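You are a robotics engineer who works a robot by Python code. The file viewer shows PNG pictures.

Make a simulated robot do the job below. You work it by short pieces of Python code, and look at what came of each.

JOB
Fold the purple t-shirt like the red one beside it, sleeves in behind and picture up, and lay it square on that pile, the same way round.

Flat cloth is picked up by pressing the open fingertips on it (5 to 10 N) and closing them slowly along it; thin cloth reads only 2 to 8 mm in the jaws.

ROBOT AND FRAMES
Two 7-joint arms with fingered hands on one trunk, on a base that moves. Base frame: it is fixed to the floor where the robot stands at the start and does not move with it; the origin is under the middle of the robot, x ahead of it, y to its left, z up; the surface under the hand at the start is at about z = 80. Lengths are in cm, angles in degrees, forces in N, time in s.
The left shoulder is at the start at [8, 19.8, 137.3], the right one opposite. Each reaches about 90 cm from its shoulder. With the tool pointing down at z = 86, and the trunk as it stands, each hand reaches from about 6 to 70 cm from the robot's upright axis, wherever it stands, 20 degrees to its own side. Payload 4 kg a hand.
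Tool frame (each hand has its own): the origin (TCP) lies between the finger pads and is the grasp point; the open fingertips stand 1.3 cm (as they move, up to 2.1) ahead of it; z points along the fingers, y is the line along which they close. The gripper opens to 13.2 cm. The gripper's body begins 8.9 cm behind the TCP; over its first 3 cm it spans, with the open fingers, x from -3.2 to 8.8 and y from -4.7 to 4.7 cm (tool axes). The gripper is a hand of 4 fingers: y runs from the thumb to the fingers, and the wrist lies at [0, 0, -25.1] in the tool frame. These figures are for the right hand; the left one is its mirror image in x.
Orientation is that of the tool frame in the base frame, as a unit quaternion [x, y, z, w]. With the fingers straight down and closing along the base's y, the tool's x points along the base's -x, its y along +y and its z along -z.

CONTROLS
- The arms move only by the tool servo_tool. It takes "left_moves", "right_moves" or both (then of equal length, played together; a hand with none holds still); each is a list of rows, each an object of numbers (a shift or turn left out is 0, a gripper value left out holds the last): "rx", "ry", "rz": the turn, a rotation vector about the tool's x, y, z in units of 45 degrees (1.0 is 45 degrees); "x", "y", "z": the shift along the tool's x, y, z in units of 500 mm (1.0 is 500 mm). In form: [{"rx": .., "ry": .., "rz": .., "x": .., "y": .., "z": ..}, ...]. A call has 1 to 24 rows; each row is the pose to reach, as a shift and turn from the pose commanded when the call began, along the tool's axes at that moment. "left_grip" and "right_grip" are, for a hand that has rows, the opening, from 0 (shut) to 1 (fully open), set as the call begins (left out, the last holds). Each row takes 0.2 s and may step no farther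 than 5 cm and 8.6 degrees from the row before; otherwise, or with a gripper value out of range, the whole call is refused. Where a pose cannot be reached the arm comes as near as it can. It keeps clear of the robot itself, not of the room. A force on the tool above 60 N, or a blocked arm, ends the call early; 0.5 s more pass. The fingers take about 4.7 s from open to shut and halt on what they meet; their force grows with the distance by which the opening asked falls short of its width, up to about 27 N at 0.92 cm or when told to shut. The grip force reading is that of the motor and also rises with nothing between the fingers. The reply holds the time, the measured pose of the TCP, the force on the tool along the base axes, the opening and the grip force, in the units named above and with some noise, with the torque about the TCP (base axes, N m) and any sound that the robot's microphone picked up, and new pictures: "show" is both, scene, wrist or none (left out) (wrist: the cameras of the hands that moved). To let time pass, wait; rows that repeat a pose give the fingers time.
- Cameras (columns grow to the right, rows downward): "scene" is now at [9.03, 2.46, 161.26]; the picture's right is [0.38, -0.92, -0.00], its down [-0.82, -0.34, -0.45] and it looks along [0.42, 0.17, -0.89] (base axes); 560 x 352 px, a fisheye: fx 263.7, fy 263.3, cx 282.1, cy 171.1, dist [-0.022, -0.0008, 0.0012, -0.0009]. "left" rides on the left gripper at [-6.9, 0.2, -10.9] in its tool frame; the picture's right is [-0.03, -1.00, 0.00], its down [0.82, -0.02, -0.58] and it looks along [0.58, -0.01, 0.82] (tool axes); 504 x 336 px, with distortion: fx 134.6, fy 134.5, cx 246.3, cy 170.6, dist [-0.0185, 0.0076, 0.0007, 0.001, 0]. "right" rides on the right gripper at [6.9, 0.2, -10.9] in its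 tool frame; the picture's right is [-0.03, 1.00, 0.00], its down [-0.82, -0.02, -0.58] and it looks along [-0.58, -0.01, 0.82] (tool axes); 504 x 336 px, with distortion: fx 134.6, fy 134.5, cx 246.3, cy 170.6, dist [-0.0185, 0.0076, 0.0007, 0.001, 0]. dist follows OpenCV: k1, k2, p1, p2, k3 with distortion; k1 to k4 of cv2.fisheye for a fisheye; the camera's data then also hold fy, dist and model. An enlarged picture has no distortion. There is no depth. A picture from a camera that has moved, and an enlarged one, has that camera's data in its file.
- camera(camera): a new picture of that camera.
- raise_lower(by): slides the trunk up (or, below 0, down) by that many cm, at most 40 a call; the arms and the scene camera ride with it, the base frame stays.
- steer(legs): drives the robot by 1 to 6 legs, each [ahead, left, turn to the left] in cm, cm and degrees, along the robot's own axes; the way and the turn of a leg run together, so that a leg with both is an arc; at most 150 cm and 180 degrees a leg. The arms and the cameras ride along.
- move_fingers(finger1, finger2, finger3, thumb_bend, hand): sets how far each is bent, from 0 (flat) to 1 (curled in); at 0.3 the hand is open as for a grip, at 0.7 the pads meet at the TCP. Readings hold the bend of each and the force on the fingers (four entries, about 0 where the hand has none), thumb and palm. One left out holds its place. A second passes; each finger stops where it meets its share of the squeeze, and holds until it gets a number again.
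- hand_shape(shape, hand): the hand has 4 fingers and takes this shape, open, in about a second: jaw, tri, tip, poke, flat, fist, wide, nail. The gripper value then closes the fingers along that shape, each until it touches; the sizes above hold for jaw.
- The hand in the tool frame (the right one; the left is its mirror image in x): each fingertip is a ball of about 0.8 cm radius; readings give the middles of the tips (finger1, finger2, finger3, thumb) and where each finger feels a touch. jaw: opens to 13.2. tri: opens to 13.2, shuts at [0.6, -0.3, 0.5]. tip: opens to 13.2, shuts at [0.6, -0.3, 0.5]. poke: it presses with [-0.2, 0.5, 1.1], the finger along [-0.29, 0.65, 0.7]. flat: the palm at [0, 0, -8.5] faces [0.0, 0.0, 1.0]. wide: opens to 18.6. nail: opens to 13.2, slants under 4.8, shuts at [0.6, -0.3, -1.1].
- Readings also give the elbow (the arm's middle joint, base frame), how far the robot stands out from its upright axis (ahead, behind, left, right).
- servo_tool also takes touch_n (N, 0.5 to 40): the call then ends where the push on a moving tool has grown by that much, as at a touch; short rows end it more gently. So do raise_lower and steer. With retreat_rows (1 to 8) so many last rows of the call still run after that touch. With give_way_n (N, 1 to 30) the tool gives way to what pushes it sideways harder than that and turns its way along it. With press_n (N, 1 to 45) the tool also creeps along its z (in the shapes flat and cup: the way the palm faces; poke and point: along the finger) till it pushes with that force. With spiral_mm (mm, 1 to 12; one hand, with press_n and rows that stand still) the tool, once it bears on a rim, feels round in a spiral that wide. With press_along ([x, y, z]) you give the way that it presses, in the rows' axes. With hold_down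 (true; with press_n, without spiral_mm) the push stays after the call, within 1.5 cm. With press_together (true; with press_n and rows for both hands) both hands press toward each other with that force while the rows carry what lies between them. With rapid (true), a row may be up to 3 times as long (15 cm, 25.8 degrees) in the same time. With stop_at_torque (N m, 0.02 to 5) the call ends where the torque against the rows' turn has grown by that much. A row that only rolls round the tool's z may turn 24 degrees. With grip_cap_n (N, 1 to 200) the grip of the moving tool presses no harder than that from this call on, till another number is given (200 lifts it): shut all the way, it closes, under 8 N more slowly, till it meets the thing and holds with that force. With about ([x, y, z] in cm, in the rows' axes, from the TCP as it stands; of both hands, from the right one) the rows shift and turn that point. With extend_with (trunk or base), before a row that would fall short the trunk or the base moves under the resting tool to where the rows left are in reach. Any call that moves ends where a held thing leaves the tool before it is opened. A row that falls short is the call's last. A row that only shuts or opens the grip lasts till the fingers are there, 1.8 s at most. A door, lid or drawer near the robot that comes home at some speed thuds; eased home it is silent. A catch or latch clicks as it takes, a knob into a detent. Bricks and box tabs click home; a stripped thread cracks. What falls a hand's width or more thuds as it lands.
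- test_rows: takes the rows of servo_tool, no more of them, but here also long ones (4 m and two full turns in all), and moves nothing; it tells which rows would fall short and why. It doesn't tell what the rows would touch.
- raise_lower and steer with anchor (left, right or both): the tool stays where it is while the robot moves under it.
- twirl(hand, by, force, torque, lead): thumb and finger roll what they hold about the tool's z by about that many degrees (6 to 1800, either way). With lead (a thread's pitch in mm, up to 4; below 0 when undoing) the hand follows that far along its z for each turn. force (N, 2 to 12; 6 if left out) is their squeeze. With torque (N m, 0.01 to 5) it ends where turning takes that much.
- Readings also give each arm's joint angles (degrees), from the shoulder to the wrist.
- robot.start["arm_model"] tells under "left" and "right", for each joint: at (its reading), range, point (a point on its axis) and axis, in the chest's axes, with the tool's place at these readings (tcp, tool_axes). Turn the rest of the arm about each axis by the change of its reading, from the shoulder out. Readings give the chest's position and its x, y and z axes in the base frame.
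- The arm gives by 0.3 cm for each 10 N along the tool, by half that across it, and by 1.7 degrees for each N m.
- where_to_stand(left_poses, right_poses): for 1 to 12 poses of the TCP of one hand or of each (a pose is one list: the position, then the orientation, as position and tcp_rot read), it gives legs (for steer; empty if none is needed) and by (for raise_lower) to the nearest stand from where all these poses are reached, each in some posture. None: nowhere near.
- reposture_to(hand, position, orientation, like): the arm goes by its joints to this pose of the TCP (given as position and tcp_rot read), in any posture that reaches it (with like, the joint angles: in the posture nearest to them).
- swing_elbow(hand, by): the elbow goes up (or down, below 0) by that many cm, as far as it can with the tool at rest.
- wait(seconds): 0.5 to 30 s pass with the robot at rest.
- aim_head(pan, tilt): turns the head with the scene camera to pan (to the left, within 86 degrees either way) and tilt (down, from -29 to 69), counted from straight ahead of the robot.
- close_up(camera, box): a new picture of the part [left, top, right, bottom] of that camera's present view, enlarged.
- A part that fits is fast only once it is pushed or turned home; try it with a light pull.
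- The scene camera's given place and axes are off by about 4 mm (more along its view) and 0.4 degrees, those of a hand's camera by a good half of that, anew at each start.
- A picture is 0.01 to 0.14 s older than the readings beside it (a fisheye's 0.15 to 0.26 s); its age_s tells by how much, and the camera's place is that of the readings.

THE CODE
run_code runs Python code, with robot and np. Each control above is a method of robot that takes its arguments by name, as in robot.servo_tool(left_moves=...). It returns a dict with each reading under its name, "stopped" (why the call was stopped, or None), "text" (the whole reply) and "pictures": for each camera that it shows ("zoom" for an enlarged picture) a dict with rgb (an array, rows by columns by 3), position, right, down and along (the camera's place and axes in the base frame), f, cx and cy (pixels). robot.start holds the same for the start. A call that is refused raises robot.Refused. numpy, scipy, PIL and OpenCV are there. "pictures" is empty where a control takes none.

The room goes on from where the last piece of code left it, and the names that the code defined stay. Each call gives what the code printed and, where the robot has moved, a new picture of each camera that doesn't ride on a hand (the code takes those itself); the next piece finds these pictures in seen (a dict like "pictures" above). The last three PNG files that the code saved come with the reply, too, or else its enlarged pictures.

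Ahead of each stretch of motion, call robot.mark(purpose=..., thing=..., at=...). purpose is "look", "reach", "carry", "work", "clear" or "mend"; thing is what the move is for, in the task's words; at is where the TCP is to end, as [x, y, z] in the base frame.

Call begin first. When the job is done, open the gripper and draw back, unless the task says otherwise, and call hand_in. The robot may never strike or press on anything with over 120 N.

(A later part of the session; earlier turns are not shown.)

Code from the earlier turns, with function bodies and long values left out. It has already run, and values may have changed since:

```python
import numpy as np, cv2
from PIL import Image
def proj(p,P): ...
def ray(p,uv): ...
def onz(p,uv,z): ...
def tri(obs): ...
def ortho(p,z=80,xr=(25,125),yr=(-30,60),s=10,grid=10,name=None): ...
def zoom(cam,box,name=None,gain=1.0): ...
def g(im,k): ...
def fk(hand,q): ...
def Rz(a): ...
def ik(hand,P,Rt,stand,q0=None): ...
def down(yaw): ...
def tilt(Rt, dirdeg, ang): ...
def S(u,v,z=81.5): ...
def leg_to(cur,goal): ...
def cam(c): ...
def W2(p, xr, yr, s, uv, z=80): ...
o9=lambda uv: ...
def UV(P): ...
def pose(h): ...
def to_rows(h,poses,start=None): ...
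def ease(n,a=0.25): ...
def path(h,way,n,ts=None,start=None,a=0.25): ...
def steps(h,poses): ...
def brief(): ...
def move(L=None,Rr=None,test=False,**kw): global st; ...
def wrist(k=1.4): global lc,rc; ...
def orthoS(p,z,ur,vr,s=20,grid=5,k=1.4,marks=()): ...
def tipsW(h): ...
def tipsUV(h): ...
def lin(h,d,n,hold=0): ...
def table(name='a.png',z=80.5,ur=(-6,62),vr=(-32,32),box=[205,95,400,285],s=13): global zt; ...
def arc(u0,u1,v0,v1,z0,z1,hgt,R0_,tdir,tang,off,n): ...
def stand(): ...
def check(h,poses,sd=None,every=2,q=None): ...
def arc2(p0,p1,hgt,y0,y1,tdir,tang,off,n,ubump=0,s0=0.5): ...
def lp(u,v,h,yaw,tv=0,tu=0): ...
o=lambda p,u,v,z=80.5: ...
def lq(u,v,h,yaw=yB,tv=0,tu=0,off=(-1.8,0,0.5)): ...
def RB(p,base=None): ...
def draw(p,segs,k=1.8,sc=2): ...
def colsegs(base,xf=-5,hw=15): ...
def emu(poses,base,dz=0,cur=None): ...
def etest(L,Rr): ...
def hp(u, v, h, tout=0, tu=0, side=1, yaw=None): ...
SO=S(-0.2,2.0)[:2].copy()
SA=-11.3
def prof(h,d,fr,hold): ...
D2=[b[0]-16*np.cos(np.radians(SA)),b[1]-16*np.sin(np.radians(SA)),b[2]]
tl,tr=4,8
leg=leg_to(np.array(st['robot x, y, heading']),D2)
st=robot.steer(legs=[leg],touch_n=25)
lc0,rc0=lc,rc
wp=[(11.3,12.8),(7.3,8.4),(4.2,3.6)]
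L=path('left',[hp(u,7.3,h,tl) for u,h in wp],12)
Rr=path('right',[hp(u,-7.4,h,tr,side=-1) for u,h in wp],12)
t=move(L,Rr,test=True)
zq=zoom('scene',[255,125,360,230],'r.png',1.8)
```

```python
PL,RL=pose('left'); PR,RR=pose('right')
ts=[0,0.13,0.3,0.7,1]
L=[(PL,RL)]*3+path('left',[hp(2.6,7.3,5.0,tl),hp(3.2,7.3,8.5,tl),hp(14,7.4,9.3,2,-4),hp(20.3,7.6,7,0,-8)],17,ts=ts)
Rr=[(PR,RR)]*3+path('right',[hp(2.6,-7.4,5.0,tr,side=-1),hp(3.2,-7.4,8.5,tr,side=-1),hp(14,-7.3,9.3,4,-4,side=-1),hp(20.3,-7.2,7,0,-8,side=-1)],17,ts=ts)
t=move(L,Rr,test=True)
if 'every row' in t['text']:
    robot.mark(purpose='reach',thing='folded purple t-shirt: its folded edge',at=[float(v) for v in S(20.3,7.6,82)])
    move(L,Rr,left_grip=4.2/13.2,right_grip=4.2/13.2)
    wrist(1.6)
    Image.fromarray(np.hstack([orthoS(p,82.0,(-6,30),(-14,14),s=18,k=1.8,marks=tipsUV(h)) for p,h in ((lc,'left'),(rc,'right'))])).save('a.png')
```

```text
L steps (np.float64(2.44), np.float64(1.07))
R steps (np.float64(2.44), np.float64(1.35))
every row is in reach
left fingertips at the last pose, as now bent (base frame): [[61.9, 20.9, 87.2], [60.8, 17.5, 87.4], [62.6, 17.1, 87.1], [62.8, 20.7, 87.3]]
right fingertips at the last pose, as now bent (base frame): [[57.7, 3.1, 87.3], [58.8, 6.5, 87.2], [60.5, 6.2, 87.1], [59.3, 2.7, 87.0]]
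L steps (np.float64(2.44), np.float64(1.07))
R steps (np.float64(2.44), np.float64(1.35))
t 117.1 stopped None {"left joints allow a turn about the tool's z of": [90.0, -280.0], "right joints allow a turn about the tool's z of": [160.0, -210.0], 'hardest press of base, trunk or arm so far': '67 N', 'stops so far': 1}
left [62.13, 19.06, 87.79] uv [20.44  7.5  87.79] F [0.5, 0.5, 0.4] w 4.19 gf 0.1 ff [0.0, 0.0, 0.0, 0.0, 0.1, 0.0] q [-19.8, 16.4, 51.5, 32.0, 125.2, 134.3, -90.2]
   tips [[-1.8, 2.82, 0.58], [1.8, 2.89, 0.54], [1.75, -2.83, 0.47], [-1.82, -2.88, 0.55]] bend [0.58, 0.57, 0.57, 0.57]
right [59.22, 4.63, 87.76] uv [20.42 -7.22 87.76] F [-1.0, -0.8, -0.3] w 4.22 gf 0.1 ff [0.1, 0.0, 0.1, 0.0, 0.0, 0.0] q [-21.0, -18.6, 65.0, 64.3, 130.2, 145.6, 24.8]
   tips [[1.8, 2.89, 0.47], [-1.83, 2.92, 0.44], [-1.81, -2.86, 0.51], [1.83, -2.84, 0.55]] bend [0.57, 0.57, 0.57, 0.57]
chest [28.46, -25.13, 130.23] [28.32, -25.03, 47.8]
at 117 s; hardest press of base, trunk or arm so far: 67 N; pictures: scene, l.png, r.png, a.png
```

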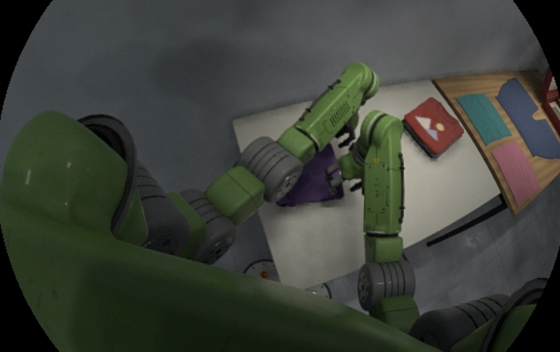

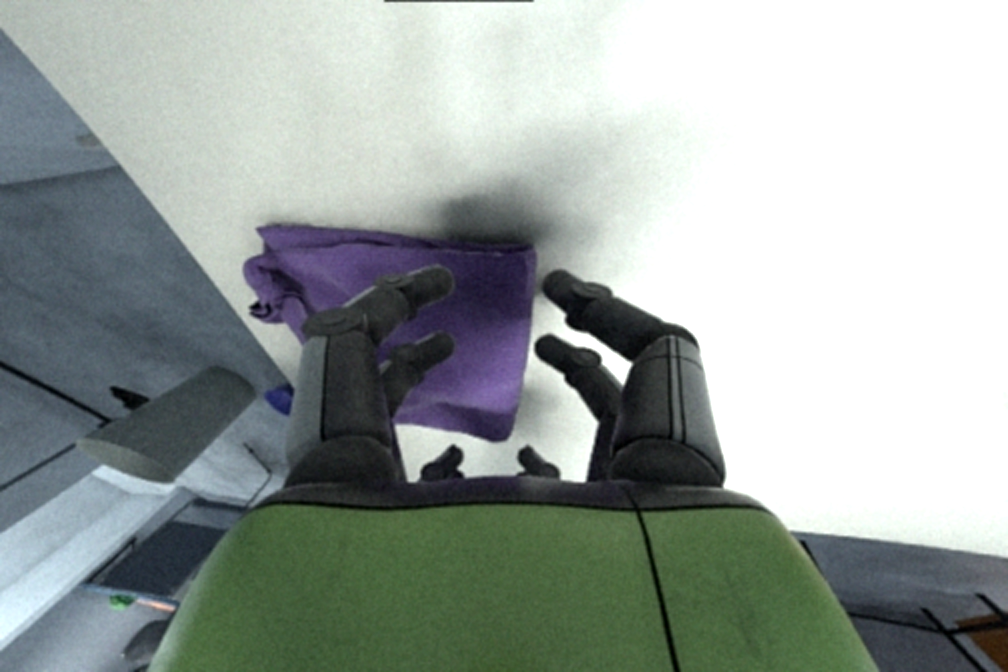

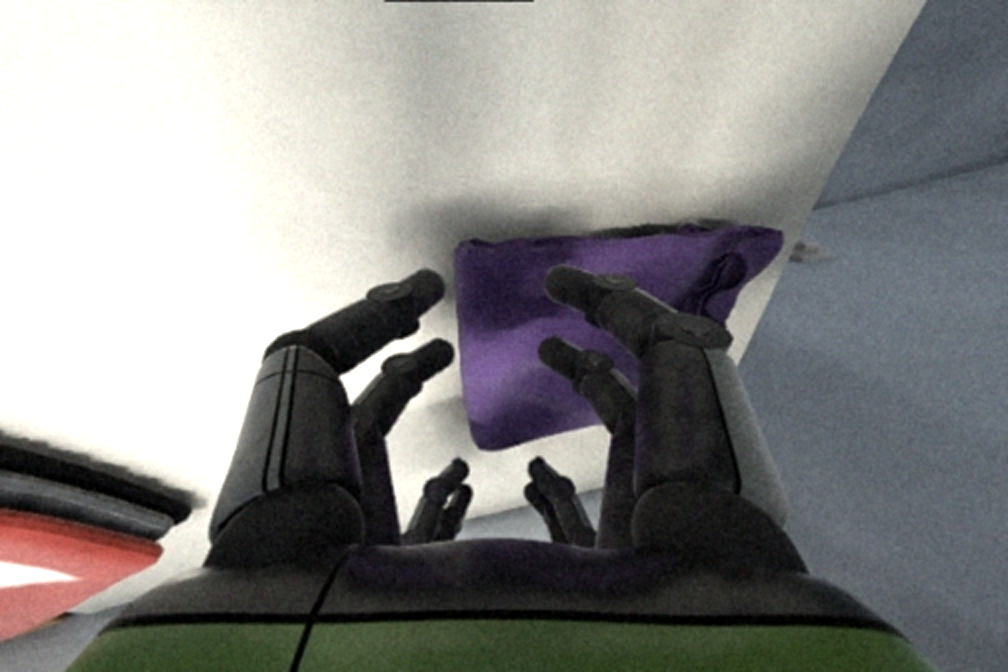

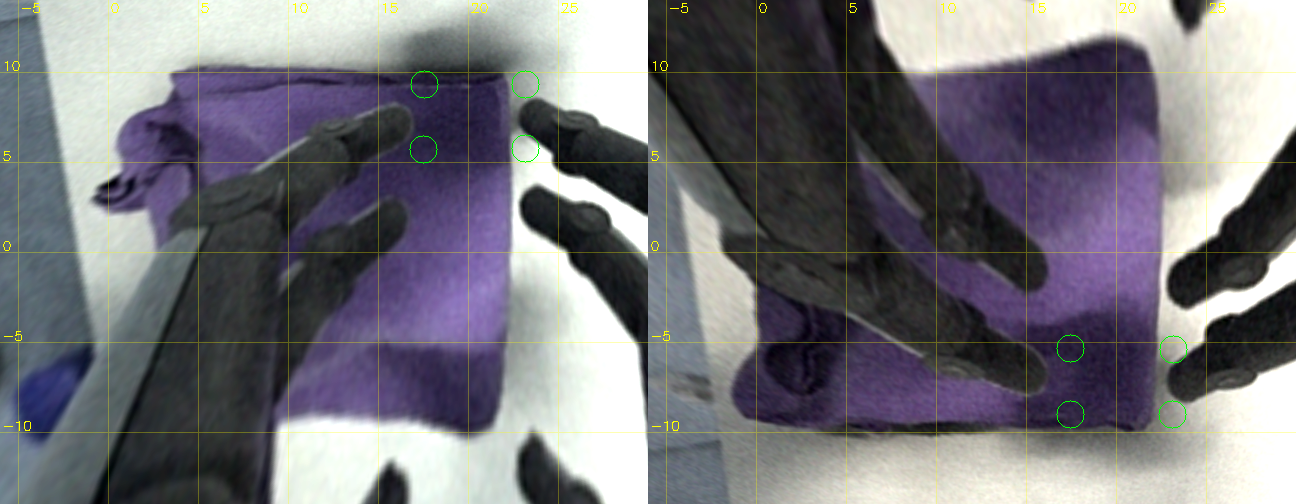

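```python
zoom('left',[105,95,215,185],'l.png',2.0); zoom('right',[310,100,410,180],'r.png',2.6)
zp=zoom('scene',[390,85,475,170]); zq=zoom('scene',[262,150,335,220])
def orthoW(p,z): return g(ortho(p,z=z,xr=(91,125),yr=(-2,32),s=16.5,grid=5),1.5)[:560,:560]
Image.fromarray(np.hstack([g(zq['rgb'],2.2),orthoW(zp,85.0)])).save('a.png')
```

```text
at 117 s; hardest press of base, trunk or arm so far: 67 N; pictures: l.png, r.png, a.png
```

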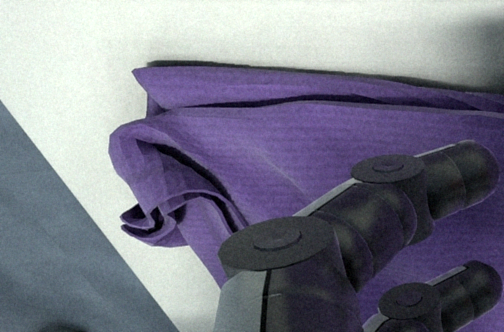

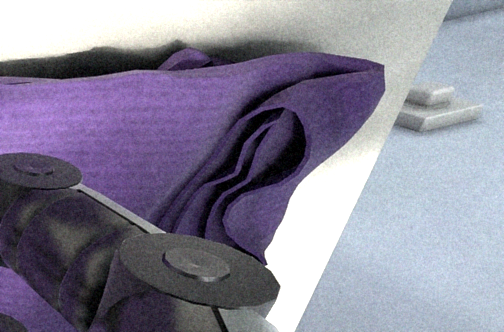

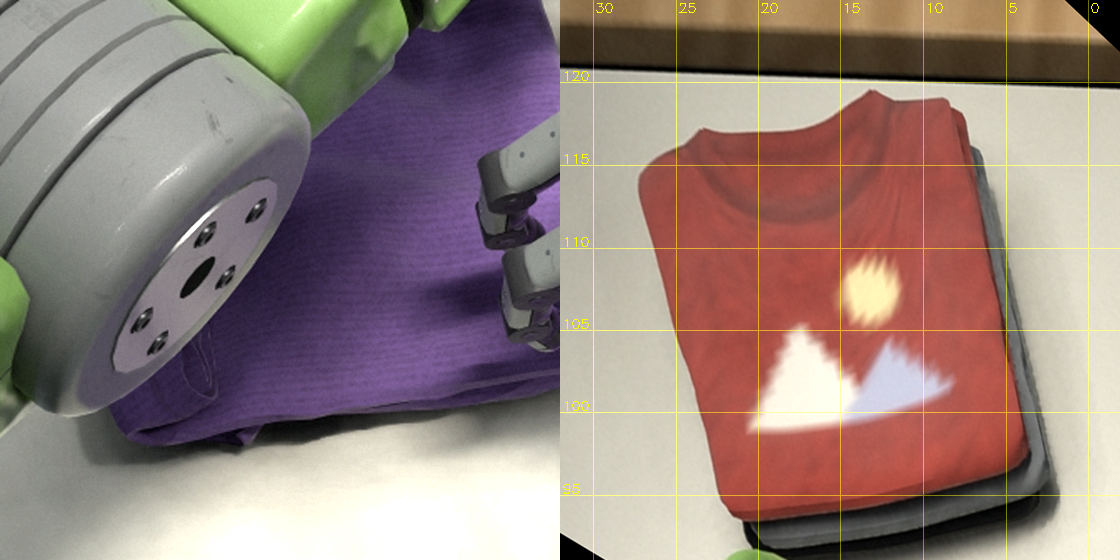

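```python
L=path('left',[hp(20.45,7.1,2.0,0,-4)],7); Rr=path('right',[hp(20.45,-7.0,2.0,0,-4,side=-1)],7)
etest(L+[hp(20.45,7.1,0.7,0,-4),hp(18.5,6.3,0.7,0,-4)],Rr+[hp(20.45,-7,0.7,0,-4,side=-1),hp(18.5,-6.2,0.7,0,-4,side=-1)])
move(L,Rr)
move(lin('left',[0,0,-0.6],2,7),lin('right',[0,0,-0.6],2,7),press_n=7)
zoom('left',[150,100,330,240],'l.png',2.0); zoom('right',[170,100,350,250],'r.png',2.2)
```

```text
every row is in reach
L steps (np.float64(0.87), np.float64(0.65))
R steps (np.float64(0.87), np.float64(0.7))
t 118.9 stopped None {"left joints allow a turn about the tool's z of": [100.0, -260.0], "right joints allow a turn about the tool's z of": [150.0, -220.0], 'hardest press of base, trunk or arm so far': '67 N', 'stops so far': 1}
left [62.11, 18.72, 82.81] uv [20.49  7.16 82.81] F [1.7, 2.4, 0.0] w 4.19 gf 0.0 ff [0.0, 0.0, 0.0, 0.1, 0.1, 0.1] q [-19.3, 13.7, 44.4, 38.4, 133.9, 123.7, -83.6]
   tips [[-1.8, 2.82, 0.58], [1.8, 2.89, 0.54], [1.75, -2.83, 0.47], [-1.82, -2.88, 0.55]] bend [0.58, 0.57, 0.57, 0.57]
right [59.33, 4.78, 82.84] uv [20.5  -7.05 82.84] F [-0.2, 0.0, 0.2] w 4.22 gf 0.1 ff [0.0, 0.0, 0.0, 0.1, 0.0, 0.0] q [-23.4, -16.1, 54.6, 67.2, 134.2, 134.3, 33.7]
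   tips [[1.8, 2.89, 0.47], [-1.83, 2.92, 0.44], [-1.81, -2.86, 0.51], [1.83, -2.84, 0.55]] bend [0.57, 0.57, 0.57, 0.57]
chest [28.46, -25.14, 130.23] [28.32, -25.03, 47.8]
L steps (np.float64(0.3), np.float64(0.0))
R steps (np.float64(0.3), np.float64(0.0))
t 121.3 stopped None {'left_mean force': [2.85, 2.81, 6.4], 'right_mean force': [0.81, -0.45, 6.34], "left joints allow a turn about the tool's z of": [100.0, -260.0], "right joints allow a turn about the tool's z of": [140.0, -220.0], 'hardest press of base, trunk or arm so far': '67 N', 'stops so far': 1}
left [62.1, 18.72, 81.94] uv [20.48  7.16 81.94] F [3.0, 2.2, 6.6] w 4.22 gf 0.0 ff [0.0, 0.1, 0.1, 0.1, 0.0, 0.0] q [-19.3, 14.5, 42.6, 38.2, 134.9, 121.9, -82.4]
   tips [[-1.77, 2.88, 0.59], [1.8, 2.89, 0.54], [1.75, -2.83, 0.47], [-1.82, -2.88, 0.55]] bend [0.57, 0.57, 0.57, 0.57]
right [59.29, 4.87, 81.91] uv [20.44 -6.97 81.91] F [0.9, -0.7, 6.5] w 4.29 gf 0.0 ff [0.1, 0.0, 0.0, 0.1, 0.0, 0.1] q [-23.3, -15.3, 52.4, 67.4, 136.2, 131.9, 35.1]
   tips [[1.8, 2.89, 0.47], [-1.83, 2.92, 0.44], [-1.81, -2.86, 0.51], [1.83, -2.84, 0.55]] bend [0.57, 0.58, 0.57, 0.57]
chest [28.4, -25.25, 130.23] [28.32, -25.03, 47.8]
at 122 s; hardest press of base, trunk or arm so far: 67 N; pictures: scene, l.png, r.png
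```

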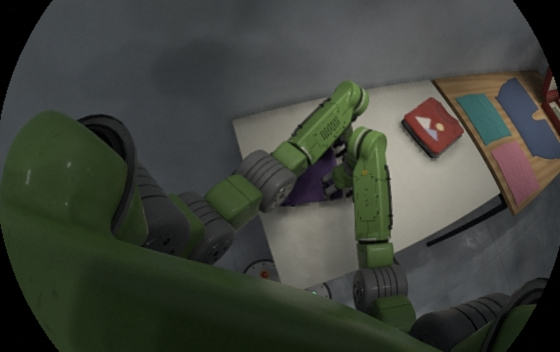

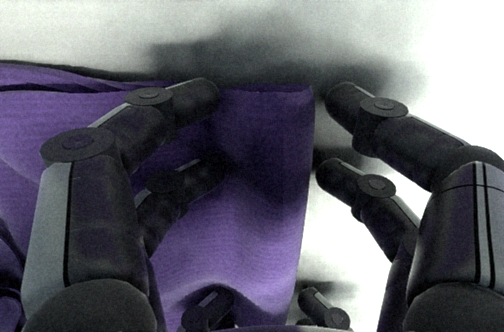

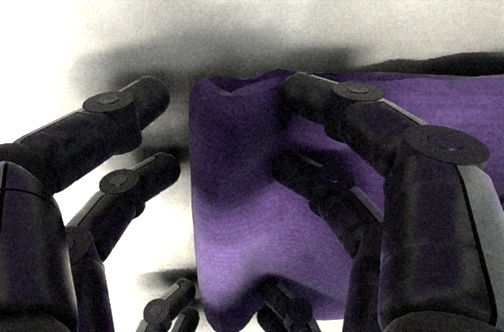

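```python
robot.mark(purpose='reach',thing='folded purple t-shirt: pinch its folded edge',at=[float(v) for v in S(20.4,7.1,81.9)])
move(lin('left',[0,0,0],1,10),lin('right',[0,0,0],1,10),press_n=7,left_grip=0,right_grip=0)
zoom('left',[150,100,330,240],'l.png',2.2); zoom('right',[170,100,350,250],'r.png',2.4)
```

```text
L steps (np.float64(0.0), np.float64(0.0))
R steps (np.float64(0.0), np.float64(0.0))
t 126.9 stopped None {'left_mean force': [2.86, 1.21, 6.33], 'right_mean force': [-0.99, 0.17, 6.87], "left joints allow a turn about the tool's z of": [100.0, -260.0], "right joints allow a turn about the tool's z of": [140.0, -220.0], 'hardest press of base, trunk or arm so far': '67 N', 'stops so far': 1}
left [62.08, 18.72, 81.94] uv [20.46  7.16 81.94] F [3.2, 1.2, 6.4] w 0.0 gf 26.9 ff [0.1, 0.1, 0.1, 0.0, 0.0, 0.1] q [-19.3, 14.5, 42.5, 38.2, 135.0, 121.8, -82.4]
   tips [[-1.83, 1.51, 0.52], [1.8, 1.79, 0.24], [1.77, -0.18, 0.39], [-1.79, -0.11, 0.38]] bend [0.66, 0.65, 0.73, 0.7]
right [59.27, 4.91, 81.93] uv [20.41 -6.93 81.93] F [-1.0, 0.1, 7.1] w 0.0 gf 26.5 ff [0.0, 0.0, 0.0, 0.0, 0.1, 0.0] q [-23.4, -15.2, 52.4, 67.4, 136.1, 131.9, 35.2]
   tips [[1.78, 1.12, 0.52], [-1.85, 1.82, 0.43], [-1.75, -0.17, 0.5], [1.75, -0.44, 0.59]] bend [0.68, 0.64, 0.72, 0.7]
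chest [28.35, -25.26, 130.23] [28.32, -25.03, 47.8]
at 127 s; hardest press of base, trunk or arm so far: 67 N; pictures: scene, l.png, r.png
```

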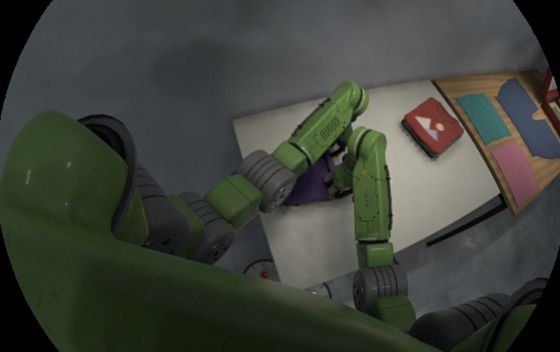

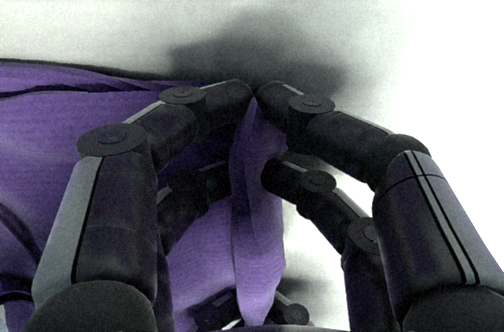

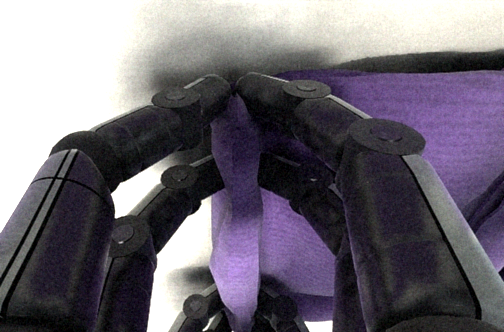

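```python
robot.mark(purpose='carry',thing='folded purple t-shirt, onto the pile',at=[96.8,20.3,88.0])
st=robot.raise_lower(by=11.5,touch_n=25); brief()
wrist(1.6); zoom('scene',[230,90,400,240],'a.png',1.8)
```

```text
t 134.8 stopped None {'hardest press of base, trunk or arm so far': '67 N', 'stops so far': 1}
left [62.04, 18.72, 93.05] uv [20.42  7.15 93.05] F [1.7, 0.2, -0.8] w 0.0 gf 26.9 ff [0.0, 0.1, 0.0, 0.1, 0.0, 0.1] q [-19.3, 13.7, 43.8, 37.5, 135.3, 121.2, -82.1]
   tips [[-1.83, 1.51, 0.52], [1.8, 1.79, 0.24], [1.77, -0.18, 0.39], [-1.79, -0.11, 0.38]] bend [0.66, 0.65, 0.73, 0.7]
right [59.3, 4.86, 93.07] uv [20.45 -6.98 93.07] F [-0.5, 0.4, 0.4] w 0.0 gf 26.9 ff [0.0, 0.0, 0.1, 0.1, 0.0, 0.0] q [-23.5, -15.9, 53.6, 66.4, 136.1, 131.4, 35.6]
   tips [[1.78, 1.12, 0.52], [-1.85, 1.82, 0.43], [-1.75, -0.17, 0.5], [1.75, -0.44, 0.59]] bend [0.68, 0.64, 0.72, 0.7]
chest [28.48, -25.11, 141.51] [28.32, -25.03, 47.8]
at 136 s; hardest press of base, trunk or arm so far: 67 N; pictures: scene, l.png, r.png, a.png
```

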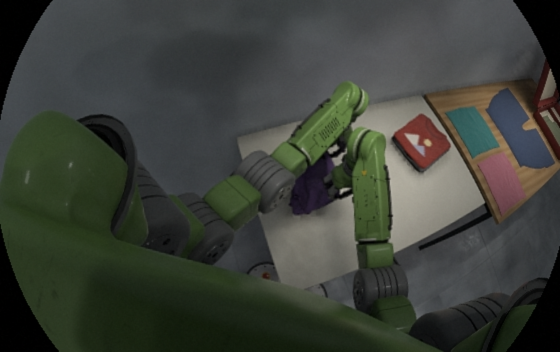

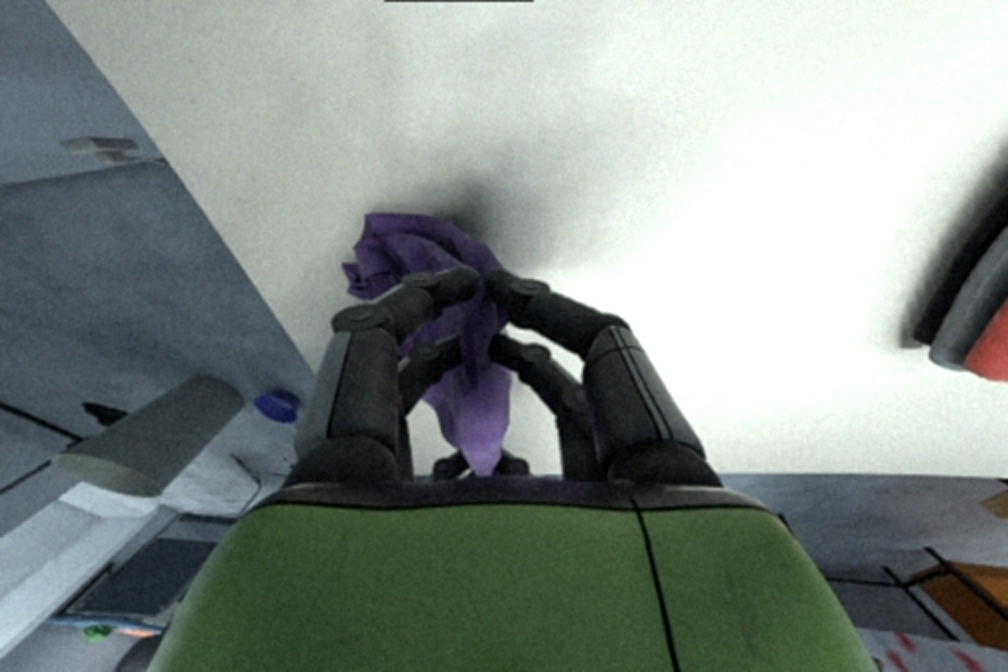

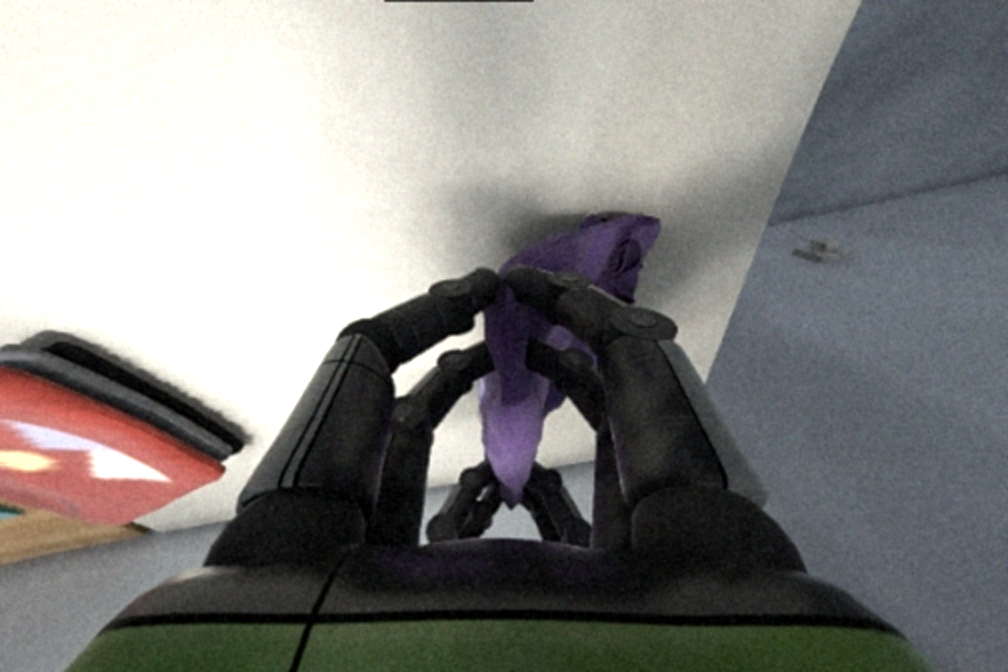

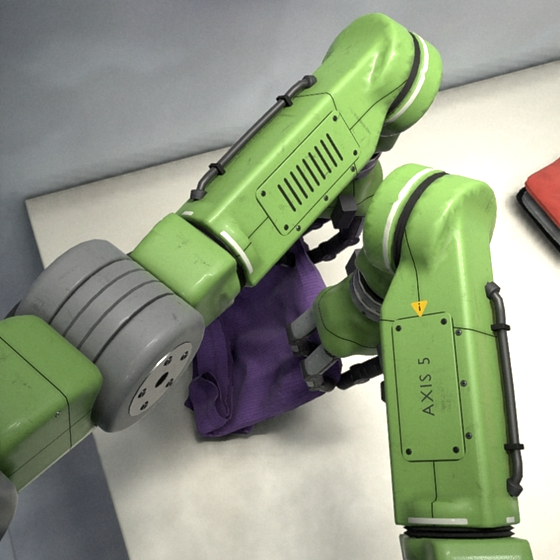

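```python
PF=np.array([96.8,13.0]); PA=13.0
def Pw(p,q,z):
    w=Rz(PA)@[p,q,0]; return np.array([PF[0]+w[0],PF[1]+w[1],z])
def PQ(P): return np.round(Rz(-PA)@(np.array(P,float)-[PF[0],PF[1],0]),2)
def pp(p,q,z,tp,tout,side):
    Rt=tilt(tilt(down(90+PA),-90*side+PA,tout),PA,tp)
    return (Pw(p,q,z)-Rt@np.array([0,0,0.5]),Rt)
qL,qR=6.9,-7.2
lay=[(25,109.5,18),(23,106,20),(19,102.5,22),(12,96,27),(6,90.5,32),(2.5,87.8,35),(0,89,35),(-3,93,35)]
for D3 in ([73,-29.5,50],[75,-29.5,48],[71,-29,48]):
  for to in [(2,5)]:
    A=[pp(p,qL,z,tp,to[0],1) for p,z,tp in lay]; B=[pp(p,qR,z,tp,to[1],-1) for p,z,tp in lay]
    L=path('left',[hp(20.6,7.15,21,0,2),emu(A,D3)[0]],12); Rr=path('right',[hp(20.6,-6.95,21,1,2,side=-1),emu(B,D3)[0]],12)
    print(D3,to,np.round(L[-1][0],1),np.round(Rr[-1][0],1)); etest(L+emu(A,D3)[1:],Rr+emu(B,D3)[1:])
D3=[73,-29.5,50]; sd=(73,-29.5,50,141.5)
check('left',A,sd,1); check('right',B,sd,1);
```

```text
[73, -29.5, 50] (2, 5) [ 76.8  28.  110. ] [ 79.5  14.1 110. ]
left hand would fall short: row 16, 17, 18, 19 (row 16: joint 3, 5 at its end (1 is at the shoulder); short by 5.2 cm and 4.0 degrees; another posture of the arm reaches the last pose; with extend_with the robot looks for a place from which the rows are in reach)
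right hand would fall short: row 18, 19 (row 18: the arm would meet the other arm; short by 1.8 cm and 0.0 degrees; no clear posture reaches the last pose from here; it does with the base 7.1 cm ahead and 7.1 to the left; it does with the tool turned by [4.0, -15.0, -1.0] degrees about the base axes; with extend_with the robot looks for a place from which the rows are in reach)
[75, -29.5, 48] (2, 5) [ 73.   29.6 110. ] [ 76.1  15.8 110. ]
left hand would fall short: row 16, 17, 18, 19 (row 16: joint 3, 5 at its end (1 is at the shoulder); short by 5.2 cm and 4.0 degrees; another posture of the arm reaches the last pose; with extend_with the robot looks for a place from which the rows are in reach)
right hand would fall short: row 17, 18, 19 (row 17: the arm would meet the other arm; short by 0.8 cm and 1.0 degrees; no clear posture reaches the last pose from here; it does with the base 7.1 cm ahead and -7.1 to the left; it does with the tool turned by [4.0, -14.0, -1.0] degrees about the base axes; with extend_with the robot looks for a place from which the rows are in reach)
[71, -29, 48] (2, 5) [ 77.   29.1 110. ] [ 80.1  15.3 110. ]
left hand would fall short: row 16, 17, 18, 19 (row 16: joint 3, 5 at its end (1 is at the shoulder); short by 5.2 cm and 4.0 degrees; another posture of the arm reaches the last pose; with extend_with the robot looks for a place from which the rows are in reach)
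right hand would fall short: row 18 (row 18: the arm would meet the other arm; short by 0.8 cm and 0.0 degrees; no clear posture reaches the last pose from here; it does with the base 7.1 cm ahead and 7.1 to the left; it does with the tool turned by [4.0, -14.0, -1.0] degrees about the base axes; with extend_with the robot looks for a place from which the rows are in reach)
left 0 [ 75.43  24.88 109.98] [-14.  48.  26.  30. 154. 108. -57.] err 0.0 elbow(robot) [ 36.7  12.5 129.5]
left 1 [ 73.59  24.05 106.47] [-13.  38.  30.  38. 156. 107. -57.] err 0.0 elbow(robot) [ 34.3  13.6 125.3]
left 2 [ 69.93  22.4  102.96] [-11.  23.  36.  48. 157. 107. -59.] err 0.0 elbow(robot) [ 30.4  15.4 120.6]
left 3 [63.51 19.5  96.45] [ -6.  10.  22.  76. 163. 103. -62.] err 0.0 elbow(robot) [ 22.9  18.2 112.8]
left 4 [58.01 17.02 90.92] [ -3.  15. -12. 104. 163. 101. -63.] err 3.08 elbow(robot) [ 16.7  19.2 108.7]
left 5 [54.8  15.57 88.21] [ -2.   9. -12. 108. 163.  98. -64.] err 5.36 elbow(robot) [ 13.4  19.5 108. ]
left 6 [52.52 14.54 89.41] [  1.   7. -12. 113. 163. 103. -68.] err 5.01 elbow(robot) [ 12.   19.8 107.8]
left 7 [49.79 13.3  93.41] [  7.   5. -12. 122. 163. 113. -77.] err 3.56 elbow(robot) [ 10.6  20.1 107.7]
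right 0 [ 81.25  11.97 109.97] [-13.  12.  59.  47. 124. 127.   1.] err 0.0 elbow(robot) [ 27.8 -15.2 123. ]
right 1 [ 79.42  11.15 106.47] [-16.   6.  57.  52. 125. 122.   6.] err 0.0 elbow(robot) [ 25.5 -14.9 120.4]
right 2 [ 75.76   9.49 102.96] [-21.  -2.  56.  59. 125. 118.  13.] err 0.0 elbow(robot) [ 22.  -14.5 117.8]
right 3 [69.34  6.6  96.44] [-31. -11.  50.  66. 122. 109.  29.] err 0.0 elbow(robot) [ 16.5 -14.5 114.3]
right 4 [63.84  4.11 90.92] [-42. -13.  43.  66. 118. 102.  46.] err 0.0 elbow(robot) [ 13.5 -14.7 112.4]
right 5 [60.63  2.66 88.21] [-49. -13.  39.  64. 114. 101.  55.] err 0.0 elbow(robot) [ 12.6 -14.3 111.8]
right 6 [58.35  1.63 89.41] [-53. -14.  42.  65. 112. 106.  55.] err 0.0 elbow(robot) [ 12.1 -14.2 112. ]
right 7 [55.61  0.4  93.41] [-58. -17.  48.  67. 106. 116.  50.] err 0.0 elbow(robot) [ 11.7 -13.8 113. ]
at 137 s; hardest press of base, trunk or arm so far: 67 N; pictures: scene
```

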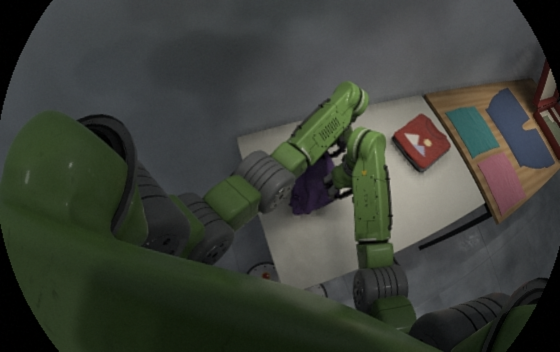

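```python
def mk(t0,t1,toL,toR):
    lay=[(25,109.5),(23,106),(19,102.5),(12,96),(6,90.5),(2.3,87.8),(0,89),(-2,94)]; fs=[0,0.1,0.25,0.55,0.85,1,1,1]
    A=[pp(p,qL,z,t0+(t1-t0)*f,toL,1) for (p,z),f in zip(lay,fs)]; B=[pp(p,qR,z,t0+(t1-t0)*f,toR,-1) for (p,z),f in zip(lay,fs)]
    return A,B
for D3 in ([74,-29.5,50],[76,-29.5,50]):
  for prm in [(14,18,2,6),(14,24,0,8),(14,24,3,8),(14,28,-3,10)]:
    A,B=mk(*prm)
    L=path('left',[hp(20.6,7.15,21,0,2),emu(A,D3)[0]],12); Rr=path('right',[hp(20.6,-6.95,21,1,2,side=-1),emu(B,D3)[0]],12)
    print(D3,prm); etest(L+emu(A,D3)[1:],Rr+emu(B,D3)[1:])
A,B=mk(14,24,0,8); sd=(75,-29.5,50,141.5)
check('left',A,sd,1); check('right',B,sd,1);
```

```text
[74, -29.5, 50] (14, 18, 2, 6)
every row is in reach
[74, -29.5, 50] (14, 24, 0, 8)
every row is in reach
[74, -29.5, 50] (14, 24, 3, 8)
left hand would fall short: row 17 (row 17: joint 5 at its end (1 is at the shoulder); short by 1.3 cm and 1.0 degrees; another posture of the arm reaches the last pose; with extend_with the robot looks for a place from which the rows are in reach)
[74, -29.5, 50] (14, 28, -3, 10)
left hand would fall short: row 17, 18 (row 17: joint 3, 5 at its end (1 is at the shoulder); short by 1.3 cm and 2.0 degrees; another posture of the arm reaches the last pose; with extend_with the robot looks for a place from which the rows are in reach)
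[76, -29.5, 50] (14, 18, 2, 6)
every row is in reach
[76, -29.5, 50] (14, 24, 0, 8)
every row is in reach
[76, -29.5, 50] (14, 24, 3, 8)
left hand would fall short: row 17 (row 17: joint 5 at its end (1 is at the shoulder); short by 1.2 cm and 1.0 degrees; another posture of the arm reaches the last pose; with extend_with the robot looks for a place from which the rows are in reach)
[76, -29.5, 50] (14, 28, -3, 10)
left hand would fall short: row 17, 18 (row 17: joint 5 at its end (1 is at the shoulder); short by 2.9 cm and 1.0 degrees; another posture of the arm reaches the last pose; with extend_with the robot looks for a place from which the rows are in reach)
left 0 [ 75.46  24.88 109.99] [-14.  47.  29.  30. 148. 114. -59.] err 0.0 elbow(robot) [ 36.4  12.4 129.4]
left 1 [ 73.63  24.05 106.48] [-14.  37.  32.  36. 149. 113. -59.] err 0.0 elbow(robot) [ 34.3  13.4 125.7]
left 2 [ 69.98  22.4  102.98] [-12.  23.  38.  46. 150. 113. -62.] err 0.0 elbow(robot) [ 30.5  15.1 121.2]
left 3 [63.57 19.51 96.47] [ -7.   4.  40.  61. 155. 108. -63.] err 0.0 elbow(robot) [ 23.4  17.8 115.3]
left 4 [58.08 17.03 90.96] [ -2.  -8.  38.  71. 163.  99. -65.] err 0.0 elbow(robot) [ 17.   19.4 112.2]
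left 5 [54.7  15.5  88.26] [  2.  10. -12. 105. 163. 101. -69.] err 0.25 elbow(robot) [ 13.8  19.9 108.1]
left 6 [52.6  14.56 89.46] [  4.   7. -11. 110. 162. 105. -73.] err 0.0 elbow(robot) [ 12.1  20.1 107.8]
left 7 [50.78 13.73 94.46] [  7.   4.  -7. 118. 156. 119. -80.] err 0.0 elbow(robot) [ 11.8  20.2 107.8]
right 0 [ 81.3   11.97 109.98] [-12.  10.  61.  48. 128. 130.  -0.] err 0.0 elbow(robot) [ 27.3 -15.5 122.8]
right 1 [ 79.47  11.14 106.48] [-15.   4.  59.  53. 130. 125.   5.] err 0.0 elbow(robot) [ 25.2 -15.2 120.4]
right 2 [ 75.81   9.49 102.97] [-19.  -3.  57.  60. 129. 121.  11.] err 0.0 elbow(robot) [ 21.8 -14.9 117.8]
right 3 [69.41  6.6  96.47] [-29. -12.  52.  67. 129. 111.  26.] err 0.0 elbow(robot) [ 16.5 -14.9 114.5]
right 4 [63.92  4.12 90.96] [-39. -15.  45.  69. 128. 104.  42.] err 0.0 elbow(robot) [ 13.4 -15.2 112.6]
right 5 [60.53  2.59 88.25] [-46. -15.  42.  68. 126. 101.  50.] err 0.0 elbow(robot) [ 12.3 -15.2 111.9]
right 6 [58.44  1.64 89.45] [-49. -17.  44.  69. 124. 105.  51.] err 0.0 elbow(robot) [ 11.9 -15.1 112.2]
right 7 [56.61  0.82 94.45] [-53. -20.  52.  72. 118. 116.  45.] err 0.0 elbow(robot) [ 11.7 -14.8 113.4]
at 137 s; hardest press of base, trunk or arm so far: 67 N; pictures: scene
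```

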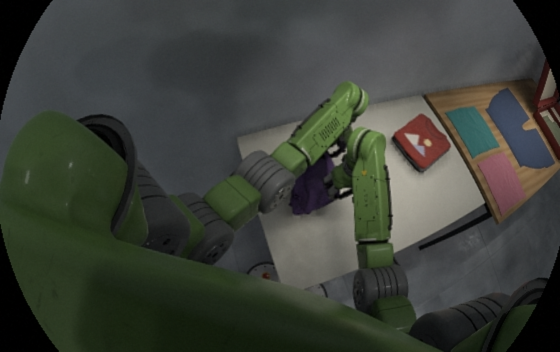

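```python
D3=[75,-29.5,50]; A,B=mk(14,19,1,6)
ts=[0,0.42,1]
L=path('left',[hp(20.8,7.15,22,0,2),emu(A,D3)[0]],22,ts=ts); Rr=path('right',[hp(20.8,-6.95,22,1,2,side=-1),emu(B,D3)[0]],22,ts=ts)
print('spacing',[round(np.linalg.norm(a[0]-b[0]),2) for a,b in zip(L,Rr)][::3])
t=move(L,Rr,test=True)
if 'every row' in t['text']:
    move(L,Rr)
    wrist(1.6); zoom('scene',[270,60,420,220],'a.png',1.9)
```

```text
spacing [np.float64(14.13), np.float64(14.11), np.float64(14.11), np.float64(14.11), np.float64(13.99), np.float64(13.87), np.float64(13.99), np.float64(14.16)]
L steps (np.float64(2.09), np.float64(2.39))
R steps (np.float64(2.67), np.float64(2.51))
every row is in reach
left fingertips at the last pose, as now bent (base frame): [[73.2, 29.5, 109.2], [73.5, 25.9, 109.4], [75.4, 26.3, 109.8], [74.7, 29.8, 109.7]]
right fingertips at the last pose, as now bent (base frame): [[76.9, 12.3, 108.9], [75.5, 15.6, 109.3], [77.4, 16.0, 109.7], [78.4, 12.6, 109.3]]
L steps (np.float64(2.09), np.float64(2.39))
R steps (np.float64(2.67), np.float64(2.51))
t 142.6 stopped None {"left joints allow a turn about the tool's z of": [110.0, -230.0], "right joints allow a turn about the tool's z of": [190.0, -180.0], 'hardest press of base, trunk or arm so far': '67 N', 'stops so far': 1}
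left [74.85, 28.0, 110.07] uv [ 31.16  18.76 110.07] F [-0.2, -0.2, -1.0] w 0.0 gf 27.0 ff [0.1, 0.0, 0.1, 0.0, 0.0, 0.0] q [-14.0, 45.9, 29.3, 32.2, 147.4, 115.9, -60.2]
   tips [[-1.83, 1.51, 0.52], [1.83, 1.67, 0.27], [1.77, -0.18, 0.39], [-1.79, -0.11, 0.38]] bend [0.66, 0.65, 0.72, 0.7]
right [77.51, 14.18, 109.97] uv [ 36.48   5.73 109.97] F [0.1, -0.5, -0.1] w 0.0 gf 27.4 ff [0.1, 0.0, 0.0, 0.0, 0.0, 0.0] q [-13.7, 10.8, 62.4, 44.2, 125.2, 130.8, -0.2]
   tips [[1.78, 1.12, 0.52], [-1.85, 1.82, 0.43], [-1.75, -0.17, 0.5], [1.91, -0.44, 0.58]] bend [0.68, 0.65, 0.72, 0.7]
chest [28.61, -24.99, 141.51] [28.32, -25.03, 47.8]
at 144 s; hardest press of base, trunk or arm so far: 67 N; pictures: scene, l.png, r.png, a.png
```

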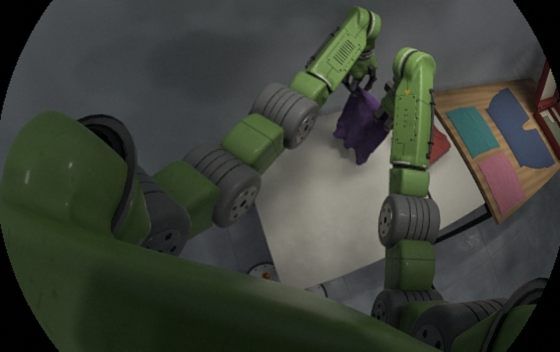

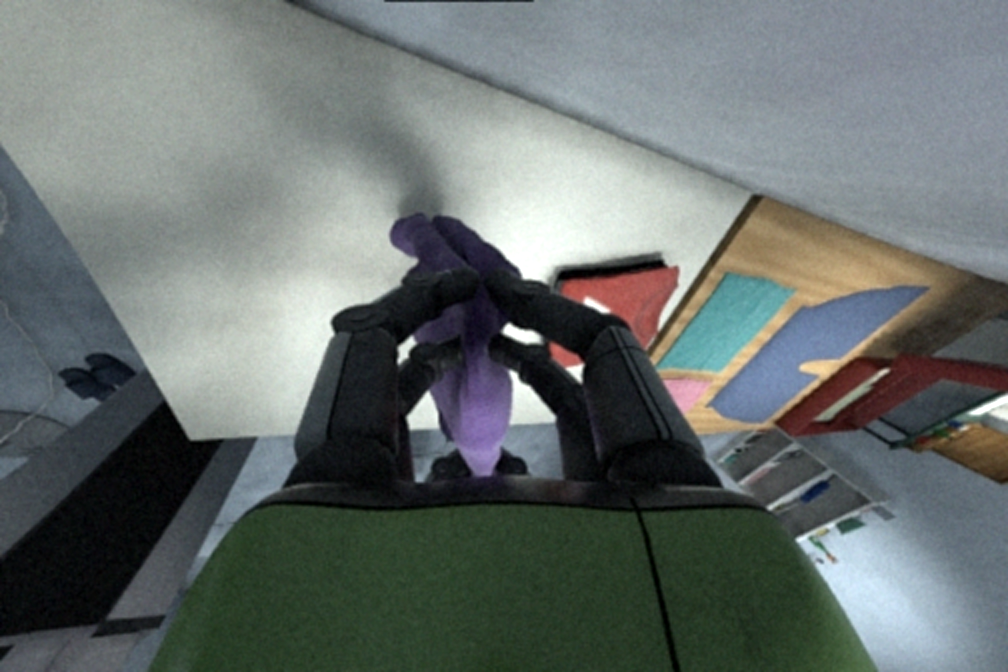

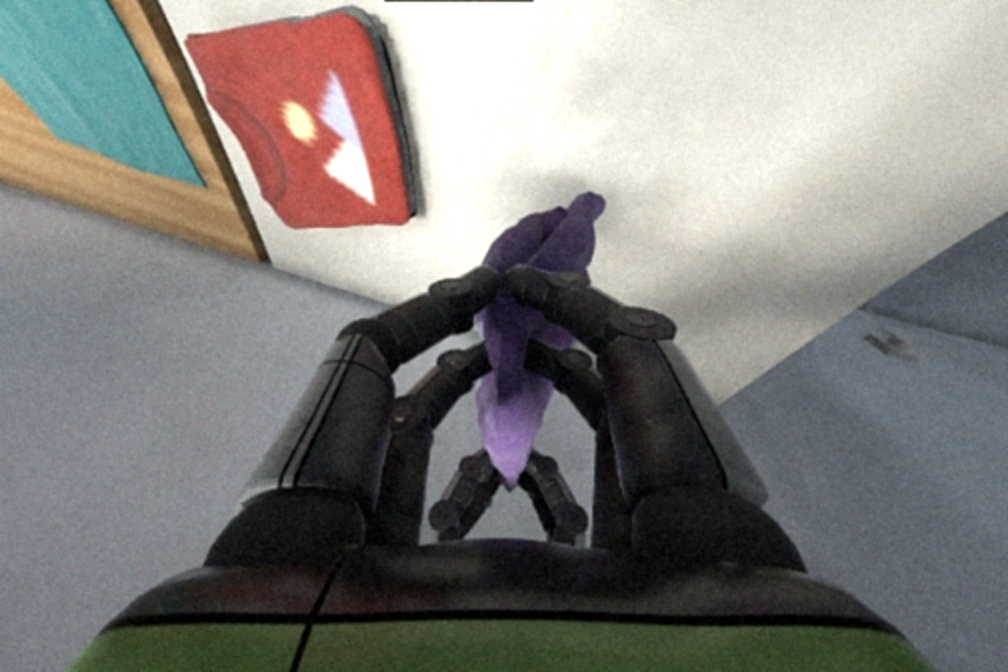

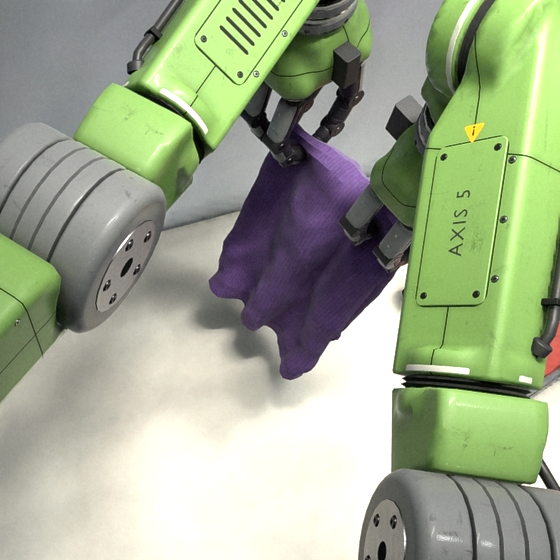

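```python
zh=zoom('scene',[325,110,395,175],'a.png',2.4)
zlh=zoom('left',[180,90,275,165],'l.png',2.8); zrh=zoom('right',[230,80,320,160],'r.png',2.4)
zh0=zoom('scene',[270,60,420,220])
print(tri([(zh0,(291,374)),(rc,(295,99))]))
print(tri([(zh0,(217,288)),(lc,(201,116))]))
Image.fromarray(g(zh['rgb'],2.4)).save('a.png')
```

```text
(array([72.5274997 , 13.15600561, 87.29496218]), [array([3.6, 4.5]), array([-0.3,  3.3])])
(array([69.71328022, 26.61432066, 88.11876957]), [array([5.1, 0.5]), array([-2.4, -1.8])])
at 144 s; hardest press of base, trunk or arm so far: 67 N; pictures: l.png, r.png, a.png
```

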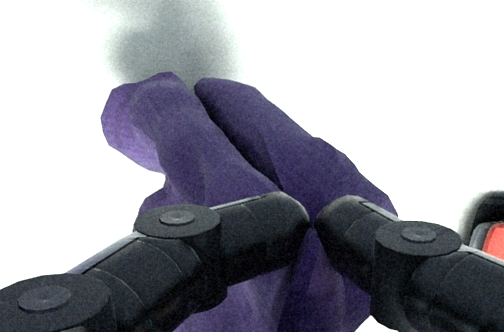

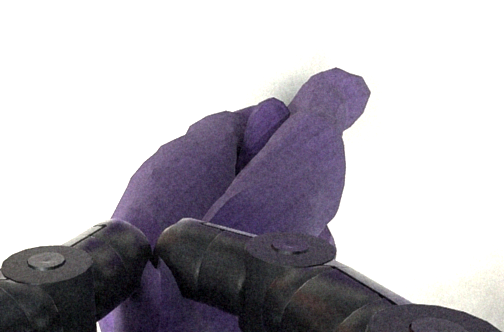

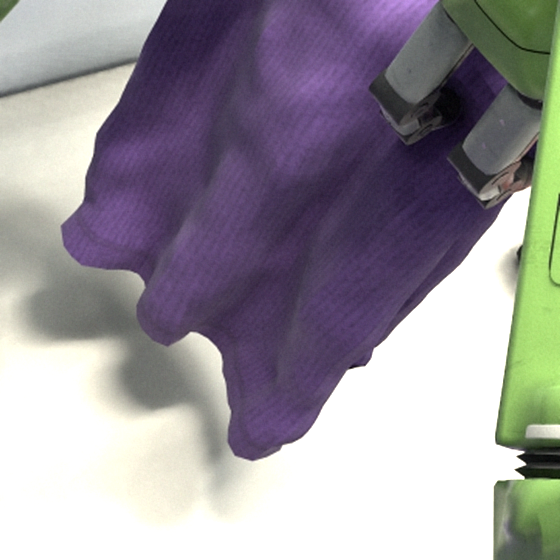

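```python
D3=[77,-29.5,50]
def mk2(t0=14,t1=19,toL=1,toR=6):
    lay=[(28,106),(22,105.6),(17.5,103.5),(10,97.3),(4.5,91.5),(1.6,87.8),(0,89),(-2,94)]; fs=[0,0,0.1,0.5,0.85,1,1,1]
    return [pp(p,qL,z,t0+(t1-t0)*f,toL,1) for (p,z),f in zip(lay,fs)],[pp(p,qR,z,t0+(t1-t0)*f,toR,-1) for (p,z),f in zip(lay,fs)]
A,B=mk2()
for dx in(-1,0,1): etest(emu(A,[77+dx,-29.5,50]),emu(B,[77+dx,-29.5,50]))
leg=leg_to(np.array(st['robot x, y, heading']),D3); print(leg)
st=robot.steer(legs=[leg]); brief()
print(PQ(st['left_position']),PQ(st['right_position']))
def orthoP(p,z,pr=(-8,34),qr=(-16,16),s=16,k=1.6,marks=()):
    global SO,SA
    k0=(SO,SA); SO,SA=PF,PA
    try: return orthoS(p,z,pr,qr,s=s,k=k,marks=marks)
    finally: SO,SA=k0
wrist(1.6)
Image.fromarray(np.hstack([orthoP(lc,85),orthoP(rc,85)])).save('a.png')
```

```text
every row is in reach
every row is in reach
every row is in reach
[28.63435761161734, -39.62436741271684, 2.200000000000003]
t 147.2 stopped None {'hardest press of base, trunk or arm so far': '67 N', 'stops so far': 1}
left [121.59, 24.79, 110.0] uv [ 77.63  24.77 110.  ] F [-0.7, 0.0, 0.5] w 0.0 gf 27.1 ff [0.0, 0.1, 0.0, 0.1, 0.0, 0.1] q [-14.0, 46.0, 29.2, 32.1, 147.4, 115.9, -60.3]
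   tips [[-1.83, 1.51, 0.52], [1.83, 1.67, 0.27], [1.77, -0.18, 0.39], [-1.79, -0.11, 0.38]] bend [0.66, 0.65, 0.72, 0.7]
right [124.8, 11.0, 109.91] uv [ 83.48  11.88 109.91] F [-0.6, 1.1, 0.2] w 0.0 gf 27.2 ff [0.0, 0.0, 0.0, 0.1, 0.0, 0.1] q [-13.7, 10.7, 62.4, 44.3, 125.2, 130.8, -0.2]
   tips [[1.78, 1.12, 0.52], [-1.85, 1.82, 0.43], [-1.75, -0.17, 0.5], [1.91, -0.44, 0.58]] bend [0.68, 0.65, 0.72, 0.7]
chest [77.55, -30.06, 141.51] [77.51, -30.6, 50.0]
[ 26.81   5.91 110.  ] [ 26.83  -8.25 109.91]
at 148 s; hardest press of base, trunk or arm so far: 67 N; pictures: scene, l.png, r.png, a.png
```

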